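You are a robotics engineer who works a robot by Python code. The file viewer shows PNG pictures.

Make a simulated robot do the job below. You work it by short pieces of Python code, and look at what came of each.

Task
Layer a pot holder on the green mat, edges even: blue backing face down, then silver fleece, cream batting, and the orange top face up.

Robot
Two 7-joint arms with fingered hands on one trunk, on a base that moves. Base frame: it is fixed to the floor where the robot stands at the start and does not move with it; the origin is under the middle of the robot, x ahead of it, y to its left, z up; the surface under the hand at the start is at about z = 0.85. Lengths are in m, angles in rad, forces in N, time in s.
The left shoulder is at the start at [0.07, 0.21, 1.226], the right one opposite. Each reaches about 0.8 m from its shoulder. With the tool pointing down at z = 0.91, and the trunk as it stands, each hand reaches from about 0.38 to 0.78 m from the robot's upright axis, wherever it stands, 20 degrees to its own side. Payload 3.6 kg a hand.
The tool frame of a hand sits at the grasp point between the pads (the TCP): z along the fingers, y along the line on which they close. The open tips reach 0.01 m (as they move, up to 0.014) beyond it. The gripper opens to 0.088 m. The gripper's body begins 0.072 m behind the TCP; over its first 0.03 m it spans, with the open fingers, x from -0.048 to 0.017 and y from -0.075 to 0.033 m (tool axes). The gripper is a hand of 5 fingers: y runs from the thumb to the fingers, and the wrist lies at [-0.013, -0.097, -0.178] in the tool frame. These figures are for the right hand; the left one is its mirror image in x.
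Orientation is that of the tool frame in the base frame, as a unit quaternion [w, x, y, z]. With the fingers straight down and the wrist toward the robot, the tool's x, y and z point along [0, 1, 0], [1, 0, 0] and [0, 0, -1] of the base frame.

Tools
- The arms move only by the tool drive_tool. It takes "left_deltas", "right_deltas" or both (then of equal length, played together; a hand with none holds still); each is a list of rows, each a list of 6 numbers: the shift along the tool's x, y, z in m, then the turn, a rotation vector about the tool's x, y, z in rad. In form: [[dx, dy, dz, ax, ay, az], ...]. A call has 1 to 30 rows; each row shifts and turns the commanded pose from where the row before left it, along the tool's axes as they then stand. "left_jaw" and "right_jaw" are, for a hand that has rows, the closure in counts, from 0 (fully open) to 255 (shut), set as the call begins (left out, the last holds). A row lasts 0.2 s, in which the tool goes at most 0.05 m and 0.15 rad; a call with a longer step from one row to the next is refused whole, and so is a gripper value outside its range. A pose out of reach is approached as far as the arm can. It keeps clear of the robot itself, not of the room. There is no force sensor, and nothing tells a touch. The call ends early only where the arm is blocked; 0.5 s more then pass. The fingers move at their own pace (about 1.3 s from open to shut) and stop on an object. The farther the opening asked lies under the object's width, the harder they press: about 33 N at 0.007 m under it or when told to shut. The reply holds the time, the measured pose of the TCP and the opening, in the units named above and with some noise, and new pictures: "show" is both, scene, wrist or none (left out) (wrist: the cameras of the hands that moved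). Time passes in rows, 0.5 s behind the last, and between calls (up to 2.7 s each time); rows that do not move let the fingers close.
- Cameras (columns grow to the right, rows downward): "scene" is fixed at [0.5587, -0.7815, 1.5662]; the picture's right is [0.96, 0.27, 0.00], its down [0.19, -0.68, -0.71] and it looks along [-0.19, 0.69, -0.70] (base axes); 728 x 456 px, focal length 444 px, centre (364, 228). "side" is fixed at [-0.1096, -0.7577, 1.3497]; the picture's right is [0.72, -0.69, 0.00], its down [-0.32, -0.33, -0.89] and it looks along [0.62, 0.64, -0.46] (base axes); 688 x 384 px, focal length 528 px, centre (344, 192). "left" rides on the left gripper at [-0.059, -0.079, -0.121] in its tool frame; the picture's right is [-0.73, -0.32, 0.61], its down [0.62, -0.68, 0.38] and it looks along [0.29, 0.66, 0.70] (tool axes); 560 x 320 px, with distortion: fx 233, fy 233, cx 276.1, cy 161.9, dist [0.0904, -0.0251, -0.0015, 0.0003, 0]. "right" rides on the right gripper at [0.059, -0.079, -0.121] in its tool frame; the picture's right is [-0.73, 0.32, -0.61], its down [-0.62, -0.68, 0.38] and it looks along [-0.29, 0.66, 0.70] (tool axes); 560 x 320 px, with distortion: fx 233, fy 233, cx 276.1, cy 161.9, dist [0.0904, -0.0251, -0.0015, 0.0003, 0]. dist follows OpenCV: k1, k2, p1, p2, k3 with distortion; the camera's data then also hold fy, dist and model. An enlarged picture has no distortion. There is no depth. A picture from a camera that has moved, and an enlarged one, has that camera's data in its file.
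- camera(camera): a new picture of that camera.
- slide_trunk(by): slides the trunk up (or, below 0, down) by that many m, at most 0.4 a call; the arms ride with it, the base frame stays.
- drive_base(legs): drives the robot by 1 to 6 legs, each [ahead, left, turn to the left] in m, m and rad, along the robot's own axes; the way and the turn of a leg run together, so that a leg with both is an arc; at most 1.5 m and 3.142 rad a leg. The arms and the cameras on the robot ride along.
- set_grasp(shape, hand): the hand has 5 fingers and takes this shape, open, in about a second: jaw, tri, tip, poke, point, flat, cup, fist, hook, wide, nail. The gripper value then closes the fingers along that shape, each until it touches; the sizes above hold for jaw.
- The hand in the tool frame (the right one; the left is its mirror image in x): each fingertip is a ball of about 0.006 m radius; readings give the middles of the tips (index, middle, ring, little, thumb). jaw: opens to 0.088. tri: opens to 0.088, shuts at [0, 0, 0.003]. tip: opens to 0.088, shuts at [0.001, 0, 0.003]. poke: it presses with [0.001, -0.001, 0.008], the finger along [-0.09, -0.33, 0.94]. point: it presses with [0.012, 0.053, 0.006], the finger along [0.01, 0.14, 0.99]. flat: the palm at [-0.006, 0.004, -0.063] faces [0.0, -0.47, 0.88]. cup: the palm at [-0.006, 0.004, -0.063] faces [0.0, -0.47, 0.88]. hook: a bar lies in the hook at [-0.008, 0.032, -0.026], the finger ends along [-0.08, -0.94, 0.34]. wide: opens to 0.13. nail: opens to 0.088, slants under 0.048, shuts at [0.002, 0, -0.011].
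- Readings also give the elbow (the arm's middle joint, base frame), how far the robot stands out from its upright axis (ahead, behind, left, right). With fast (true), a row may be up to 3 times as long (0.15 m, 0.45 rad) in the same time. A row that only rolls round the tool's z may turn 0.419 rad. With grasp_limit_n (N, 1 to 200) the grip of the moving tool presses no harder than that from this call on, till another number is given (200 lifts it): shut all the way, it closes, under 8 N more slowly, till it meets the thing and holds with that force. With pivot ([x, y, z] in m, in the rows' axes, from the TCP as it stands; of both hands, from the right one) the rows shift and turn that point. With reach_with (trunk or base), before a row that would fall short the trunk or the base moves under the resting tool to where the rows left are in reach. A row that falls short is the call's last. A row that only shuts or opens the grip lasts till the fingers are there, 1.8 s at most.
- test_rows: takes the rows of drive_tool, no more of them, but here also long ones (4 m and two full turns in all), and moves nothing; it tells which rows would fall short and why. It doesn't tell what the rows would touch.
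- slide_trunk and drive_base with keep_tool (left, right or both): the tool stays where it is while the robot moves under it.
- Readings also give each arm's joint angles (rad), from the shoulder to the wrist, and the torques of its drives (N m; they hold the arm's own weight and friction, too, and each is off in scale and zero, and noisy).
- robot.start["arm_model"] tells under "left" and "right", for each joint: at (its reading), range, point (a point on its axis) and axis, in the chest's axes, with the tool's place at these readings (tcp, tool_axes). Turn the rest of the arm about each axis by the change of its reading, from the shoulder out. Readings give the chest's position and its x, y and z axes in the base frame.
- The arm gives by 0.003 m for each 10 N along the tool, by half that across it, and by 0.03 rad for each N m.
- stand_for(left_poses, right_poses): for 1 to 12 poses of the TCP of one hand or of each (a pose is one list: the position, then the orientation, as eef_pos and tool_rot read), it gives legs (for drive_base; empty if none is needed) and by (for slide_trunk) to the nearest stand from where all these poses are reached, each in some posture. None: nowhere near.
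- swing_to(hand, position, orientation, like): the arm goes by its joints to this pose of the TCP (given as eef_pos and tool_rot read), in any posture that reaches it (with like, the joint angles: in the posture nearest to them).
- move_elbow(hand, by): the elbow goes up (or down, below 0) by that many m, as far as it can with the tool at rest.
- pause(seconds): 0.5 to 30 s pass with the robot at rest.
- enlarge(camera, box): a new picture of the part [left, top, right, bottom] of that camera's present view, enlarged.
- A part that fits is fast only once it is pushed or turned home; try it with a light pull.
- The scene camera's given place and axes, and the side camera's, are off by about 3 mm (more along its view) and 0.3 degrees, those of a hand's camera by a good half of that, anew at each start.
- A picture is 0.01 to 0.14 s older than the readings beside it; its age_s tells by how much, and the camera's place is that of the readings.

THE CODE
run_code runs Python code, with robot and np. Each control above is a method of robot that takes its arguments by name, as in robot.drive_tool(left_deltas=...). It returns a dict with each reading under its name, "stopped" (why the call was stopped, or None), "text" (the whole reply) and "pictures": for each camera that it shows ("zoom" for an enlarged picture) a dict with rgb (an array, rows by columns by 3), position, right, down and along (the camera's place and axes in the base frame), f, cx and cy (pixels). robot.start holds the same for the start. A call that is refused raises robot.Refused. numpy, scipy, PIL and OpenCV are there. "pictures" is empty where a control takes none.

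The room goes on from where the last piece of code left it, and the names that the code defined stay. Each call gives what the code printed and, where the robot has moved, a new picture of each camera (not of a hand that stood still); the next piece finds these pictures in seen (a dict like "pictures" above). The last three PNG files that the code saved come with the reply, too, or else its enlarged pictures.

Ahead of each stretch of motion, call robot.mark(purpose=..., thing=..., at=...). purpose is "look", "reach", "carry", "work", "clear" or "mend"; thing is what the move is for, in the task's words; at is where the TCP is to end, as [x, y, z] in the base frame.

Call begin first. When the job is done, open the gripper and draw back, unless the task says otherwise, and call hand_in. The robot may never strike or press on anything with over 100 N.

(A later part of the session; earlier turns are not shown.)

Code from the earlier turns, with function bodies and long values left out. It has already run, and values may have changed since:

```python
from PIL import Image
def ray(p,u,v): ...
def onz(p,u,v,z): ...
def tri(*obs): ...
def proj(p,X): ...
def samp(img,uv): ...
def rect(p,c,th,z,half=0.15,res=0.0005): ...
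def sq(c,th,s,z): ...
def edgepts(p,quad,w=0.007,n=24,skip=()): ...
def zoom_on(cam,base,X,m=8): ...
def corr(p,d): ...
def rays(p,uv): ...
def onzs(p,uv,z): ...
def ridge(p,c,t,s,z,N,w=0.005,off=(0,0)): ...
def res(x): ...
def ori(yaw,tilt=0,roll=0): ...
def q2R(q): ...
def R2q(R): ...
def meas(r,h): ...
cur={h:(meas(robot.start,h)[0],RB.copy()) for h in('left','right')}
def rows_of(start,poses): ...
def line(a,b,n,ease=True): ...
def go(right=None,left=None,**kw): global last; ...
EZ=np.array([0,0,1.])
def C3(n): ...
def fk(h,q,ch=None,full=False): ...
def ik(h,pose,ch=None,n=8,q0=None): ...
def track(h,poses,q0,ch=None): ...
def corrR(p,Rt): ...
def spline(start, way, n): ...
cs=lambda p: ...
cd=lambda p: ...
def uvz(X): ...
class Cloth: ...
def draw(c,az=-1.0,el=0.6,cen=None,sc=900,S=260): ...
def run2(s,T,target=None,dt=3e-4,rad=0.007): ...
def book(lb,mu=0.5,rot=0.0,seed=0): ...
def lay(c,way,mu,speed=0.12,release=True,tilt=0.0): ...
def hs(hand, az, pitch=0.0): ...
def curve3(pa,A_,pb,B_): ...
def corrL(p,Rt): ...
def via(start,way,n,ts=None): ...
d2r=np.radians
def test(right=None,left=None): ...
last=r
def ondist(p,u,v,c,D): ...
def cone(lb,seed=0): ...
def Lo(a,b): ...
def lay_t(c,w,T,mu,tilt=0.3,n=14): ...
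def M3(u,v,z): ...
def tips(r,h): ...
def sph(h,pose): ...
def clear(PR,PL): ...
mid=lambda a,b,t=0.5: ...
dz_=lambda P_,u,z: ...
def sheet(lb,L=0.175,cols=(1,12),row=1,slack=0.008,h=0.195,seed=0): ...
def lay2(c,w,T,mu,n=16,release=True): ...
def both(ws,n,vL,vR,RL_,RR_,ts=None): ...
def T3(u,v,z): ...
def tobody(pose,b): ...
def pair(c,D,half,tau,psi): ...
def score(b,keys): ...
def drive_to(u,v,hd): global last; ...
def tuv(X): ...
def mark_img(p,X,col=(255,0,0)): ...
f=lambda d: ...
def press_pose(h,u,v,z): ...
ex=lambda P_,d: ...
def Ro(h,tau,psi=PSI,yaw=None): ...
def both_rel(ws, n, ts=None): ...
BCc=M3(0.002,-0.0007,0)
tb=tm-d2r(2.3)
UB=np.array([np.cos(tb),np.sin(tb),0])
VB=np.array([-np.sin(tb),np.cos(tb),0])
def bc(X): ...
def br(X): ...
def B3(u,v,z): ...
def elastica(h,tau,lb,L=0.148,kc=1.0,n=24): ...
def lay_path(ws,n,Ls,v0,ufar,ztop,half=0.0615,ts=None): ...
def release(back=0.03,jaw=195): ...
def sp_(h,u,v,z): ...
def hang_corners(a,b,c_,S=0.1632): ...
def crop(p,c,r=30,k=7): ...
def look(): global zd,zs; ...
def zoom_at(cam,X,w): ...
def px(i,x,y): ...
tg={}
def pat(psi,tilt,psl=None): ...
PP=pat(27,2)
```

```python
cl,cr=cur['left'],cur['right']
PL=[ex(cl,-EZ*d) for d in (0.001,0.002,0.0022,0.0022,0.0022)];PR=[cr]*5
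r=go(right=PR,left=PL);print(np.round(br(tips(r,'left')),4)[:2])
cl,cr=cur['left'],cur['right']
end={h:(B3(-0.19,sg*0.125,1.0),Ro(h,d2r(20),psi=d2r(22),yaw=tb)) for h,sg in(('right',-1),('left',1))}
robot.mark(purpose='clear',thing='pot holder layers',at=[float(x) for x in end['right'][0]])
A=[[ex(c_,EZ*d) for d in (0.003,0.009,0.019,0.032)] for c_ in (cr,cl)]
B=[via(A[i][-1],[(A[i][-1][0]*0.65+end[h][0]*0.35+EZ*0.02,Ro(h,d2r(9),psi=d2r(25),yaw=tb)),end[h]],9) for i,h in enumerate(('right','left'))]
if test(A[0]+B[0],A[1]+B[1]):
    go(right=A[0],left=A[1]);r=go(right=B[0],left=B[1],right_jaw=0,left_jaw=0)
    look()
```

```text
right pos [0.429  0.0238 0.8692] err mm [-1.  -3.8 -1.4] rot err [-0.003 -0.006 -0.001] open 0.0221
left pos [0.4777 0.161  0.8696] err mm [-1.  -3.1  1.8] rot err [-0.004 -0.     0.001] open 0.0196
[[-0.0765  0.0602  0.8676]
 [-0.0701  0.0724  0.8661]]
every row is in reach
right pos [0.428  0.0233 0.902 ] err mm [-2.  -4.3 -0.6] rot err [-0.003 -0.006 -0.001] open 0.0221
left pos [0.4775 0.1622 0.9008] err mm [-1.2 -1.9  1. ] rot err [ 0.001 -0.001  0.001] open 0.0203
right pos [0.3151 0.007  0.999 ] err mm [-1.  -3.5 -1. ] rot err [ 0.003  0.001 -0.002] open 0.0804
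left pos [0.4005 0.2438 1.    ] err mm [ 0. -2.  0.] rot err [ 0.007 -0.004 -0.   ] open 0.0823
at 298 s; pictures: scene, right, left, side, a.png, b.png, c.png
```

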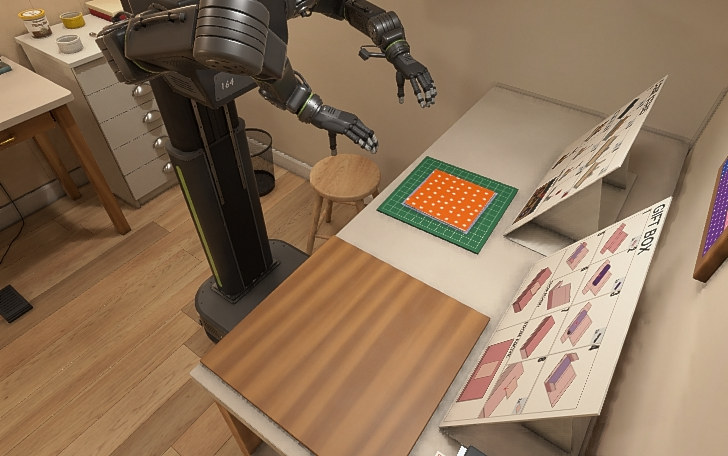

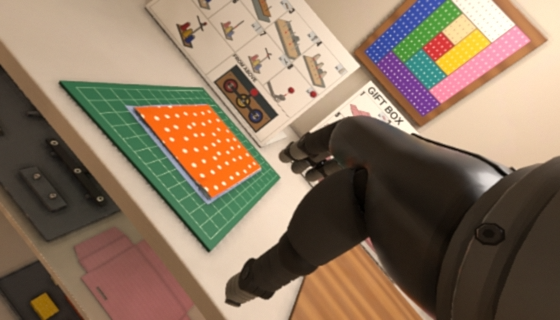

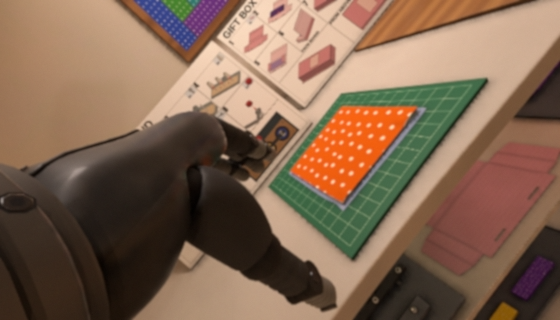

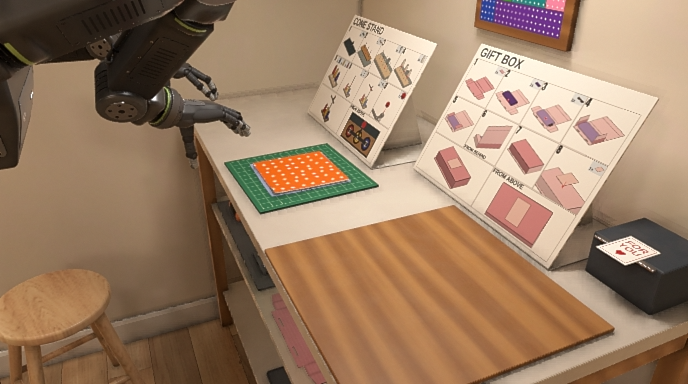

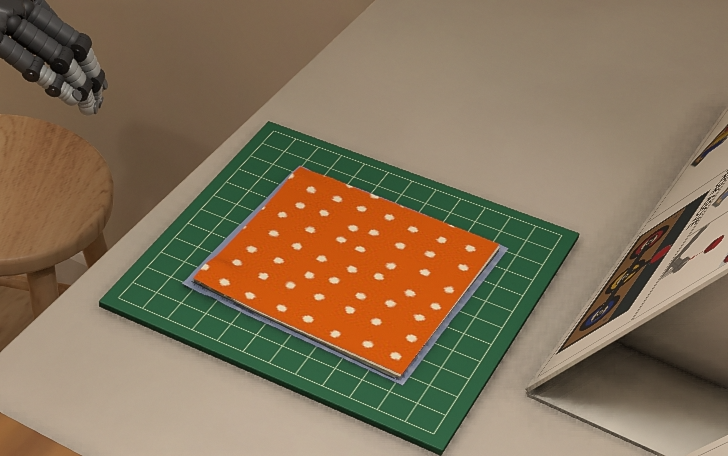

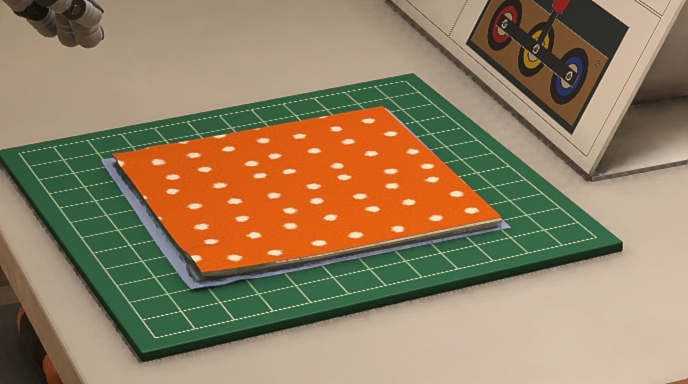

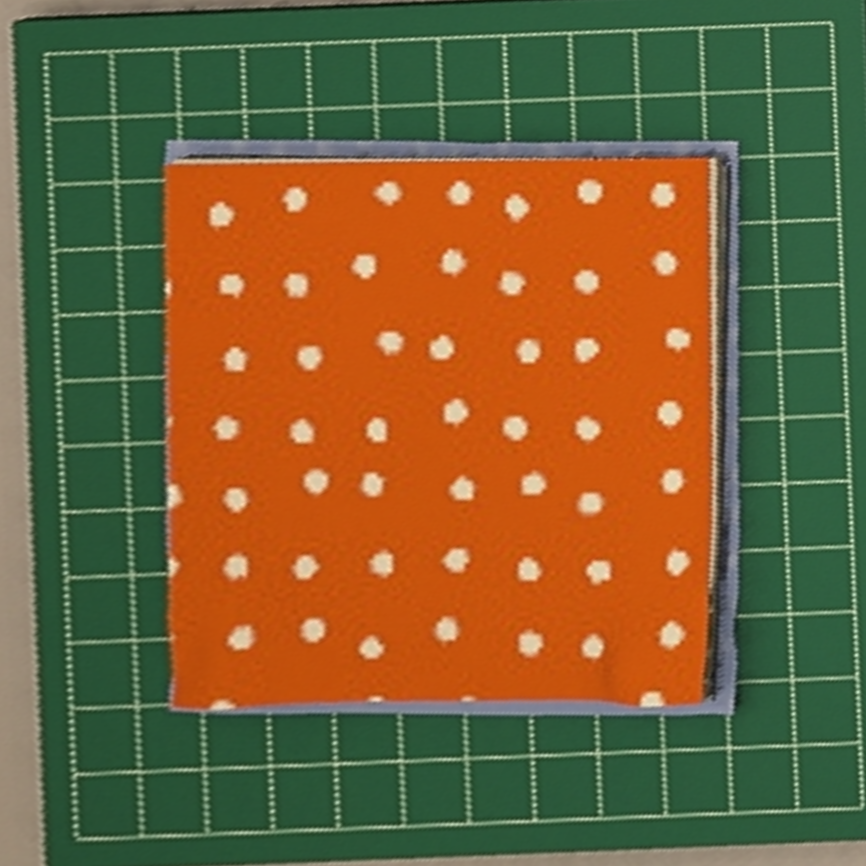

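```python
ZS=zoom_at('scene',BCc+EZ*0.863-UB*0.01,124);ZD=zoom_at('side',BCc+EZ*0.863-UB*0.01,114)
im=Image.new('RGB',(980,980));cc=[]
for i,(p,v) in enumerate([(ZS,0.079),(ZS,-0.081),(ZD,0.079),(ZD,-0.081)]):
    c=np.round(proj(p,BCc-UB*0.079+VB*v+EZ*0.865)[0]).astype(int);cc.append(c);im.paste(crop(p,c,35,7),((i%2)*490,(i//2)*490))
im.save('a.png');print(cc)
zr=robot.enlarge(camera='right',box=[100,90,290,220])['pictures']['zoom'];zl=robot.enlarge(camera='left',box=[270,90,450,220])['pictures']['zoom']
Image.fromarray(zr['rgb']).resize((1120,640),Image.BICUBIC).save('b.png');Image.fromarray(zl['rgb']).resize((1120,640),Image.BICUBIC).save('c.png')
print(last['text'][:900])
```

```text
[array([314,  70]), array([125, 264]), array([106, 129]), array([236, 309])]
clock: 297.6
left_eef_pos: [0.4005, 0.2438, 1.0]
left_tool_rot: [0.156, 0.899, 0.402, 0.074]
left_opening: 0.0823
left_shape: jaw
left_fingertips: [[-0.0051, 0.0495, 0.0022], [0.0088, 0.0501, 0.0032], [0.0232, 0.0496, 0.0009], [0.0354, 0.0478, -0.016], [-0.0004, -0.0501, 0.0009]]
left_joint angles: [-0.881, 1.04, 0.658, 2.494, 0.937, -0.682, 0.236]
left_joint torques: [1.14, 6.97, 4.64, 2.48, -0.01, 0.37, -0.1]
left_elbow: [0.0855, 0.559, 1.1218]
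right_eef_pos: [0.3151, 0.007, 0.999]
right_tool_rot: [0.119, 0.683, 0.709, 0.126]
right_opening: 0.0804
right_shape: jaw
right_fingertips: [[0.0044, 0.0491, 0.0016], [-0.0099, 0.0505, 0.0025], [-0.0227, 0.0502, 0.0004], [-0.0359, 0.0476, -0.0152], [0.0004, -0.0514, 0.0003]]
right_joint angles: [1.953, 0.086, -2.239, 2.405, 0.414, -1.41, 2.314]
right_joint torques: [11.95, 1.12, 3.38, 0.21, -0.53, -0.54, -0.17]
right_elbow: [0.2091, -0.2269, 1.3
at 301 s; pictures: a.png, b.png, c.png
```

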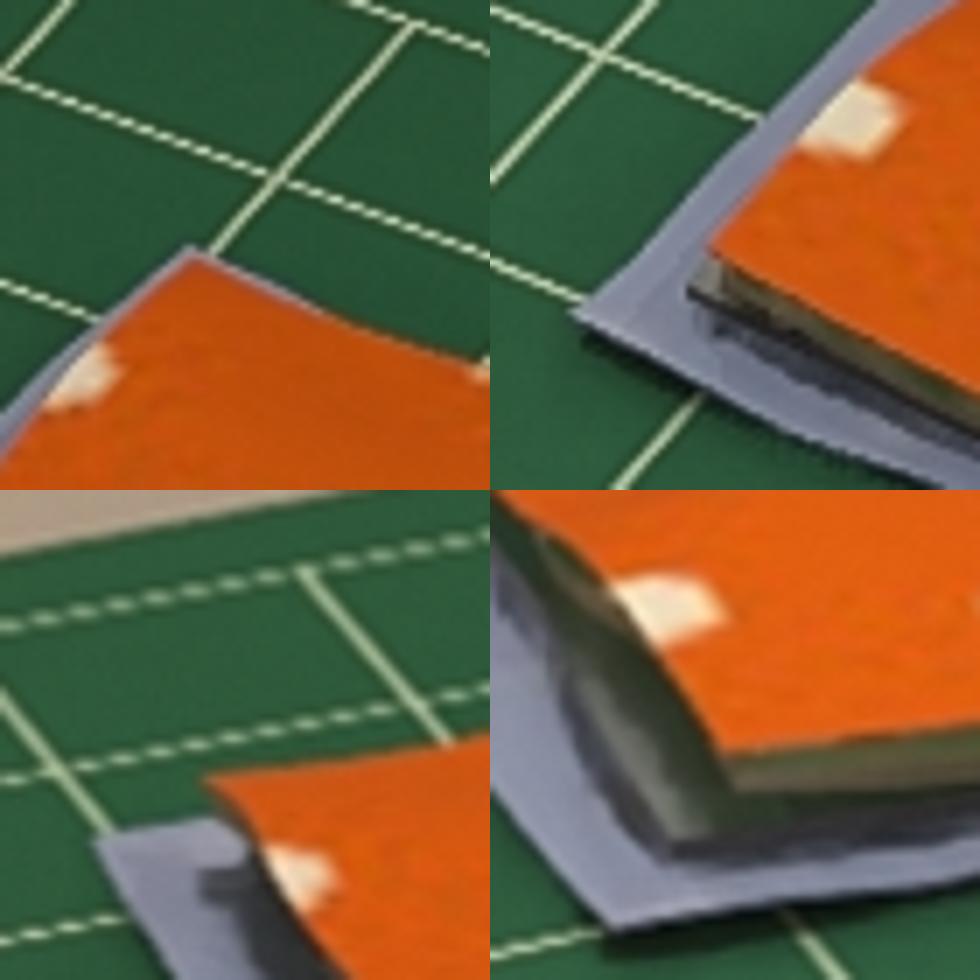

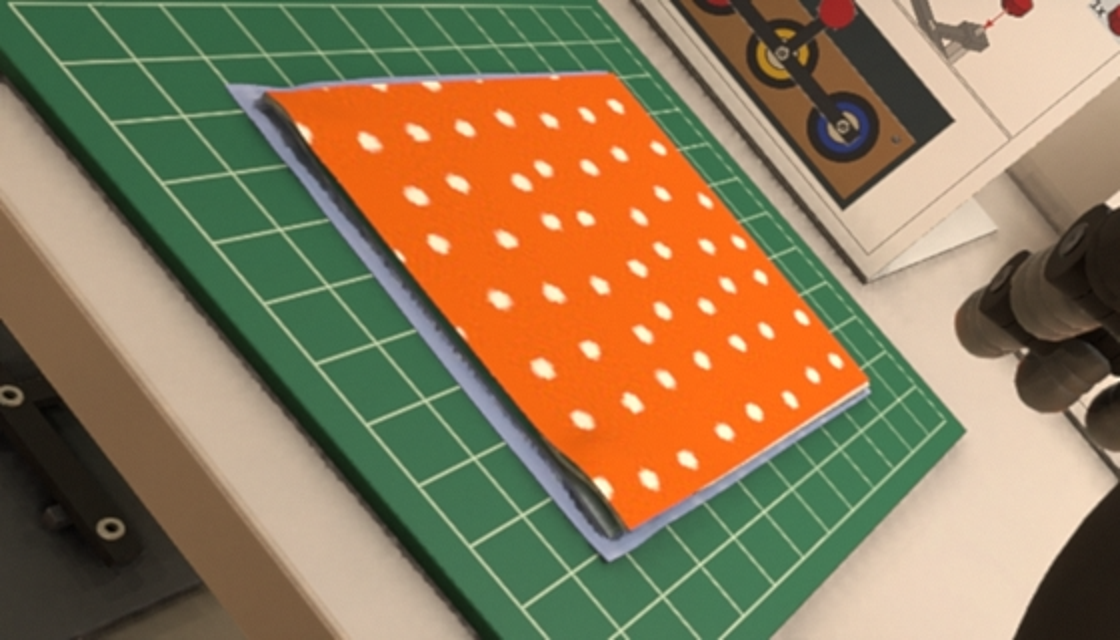

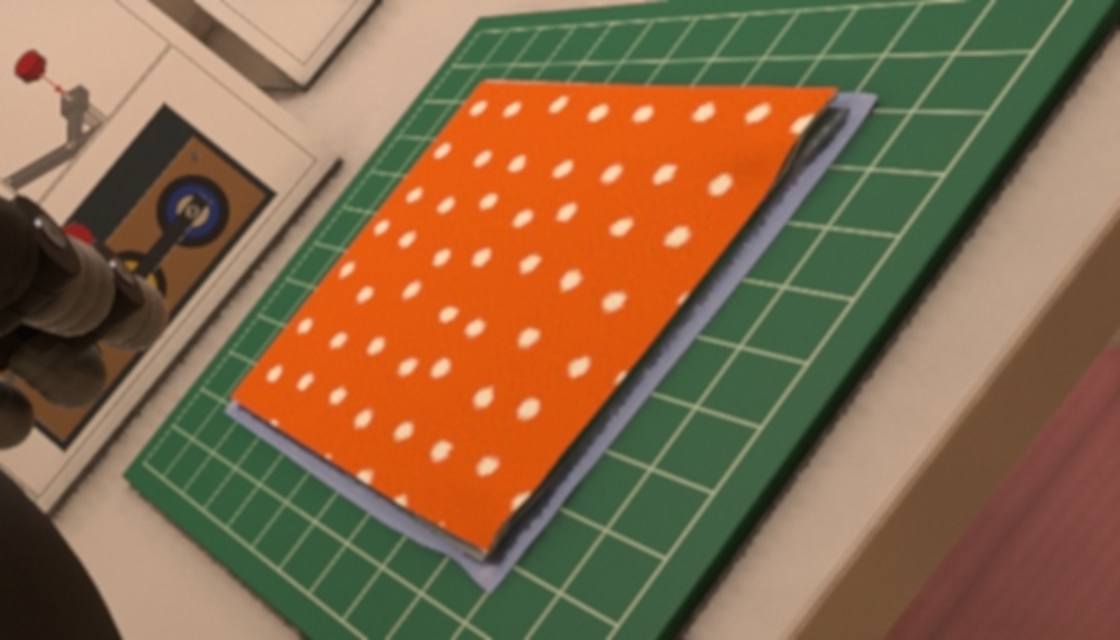

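```python
for nm,a,b in [('orange L',px(0,193,259),px(2,203,779)),('blue L',px(0,190,243),px(2,94,840)),('orange R',px(1,707,248),px(3,722,755)),('cream R',px(1,721,285),px(3,733,785)),('silver R',px(1,688,285),px(3,668,842)),('blue R',px(1,571,314),px(3,616,930)),('dot R',px(1,853,120),px(3,670,608))]:
    X,e=tri((ZS,*a),(ZD,*b));print(nm,bc(X),e)
```

```text
orange L [[-0.082   0.0774  0.8636]] [0.0, 0.0]
blue L [[-0.0862  0.0861  0.8574]] [0.0002, 0.0002]
orange R [[-0.0802 -0.0823  0.8649]] [0.0, 0.0]
cream R [[-0.0794 -0.0817  0.8625]] [0.0003, 0.0003]
silver R [[-0.0824 -0.0802  0.8595]] [0.0001, 0.0001]
blue R [[-0.0869 -0.0858  0.8587]] [0.0001, 0.0001]
dot R [[-0.0785 -0.0689  0.8661]] [0.0001, 0.0001]
at 301 s; pictures: none, as the robot has not moved
```

Request:
hand_in()

```text
Handed in.
```

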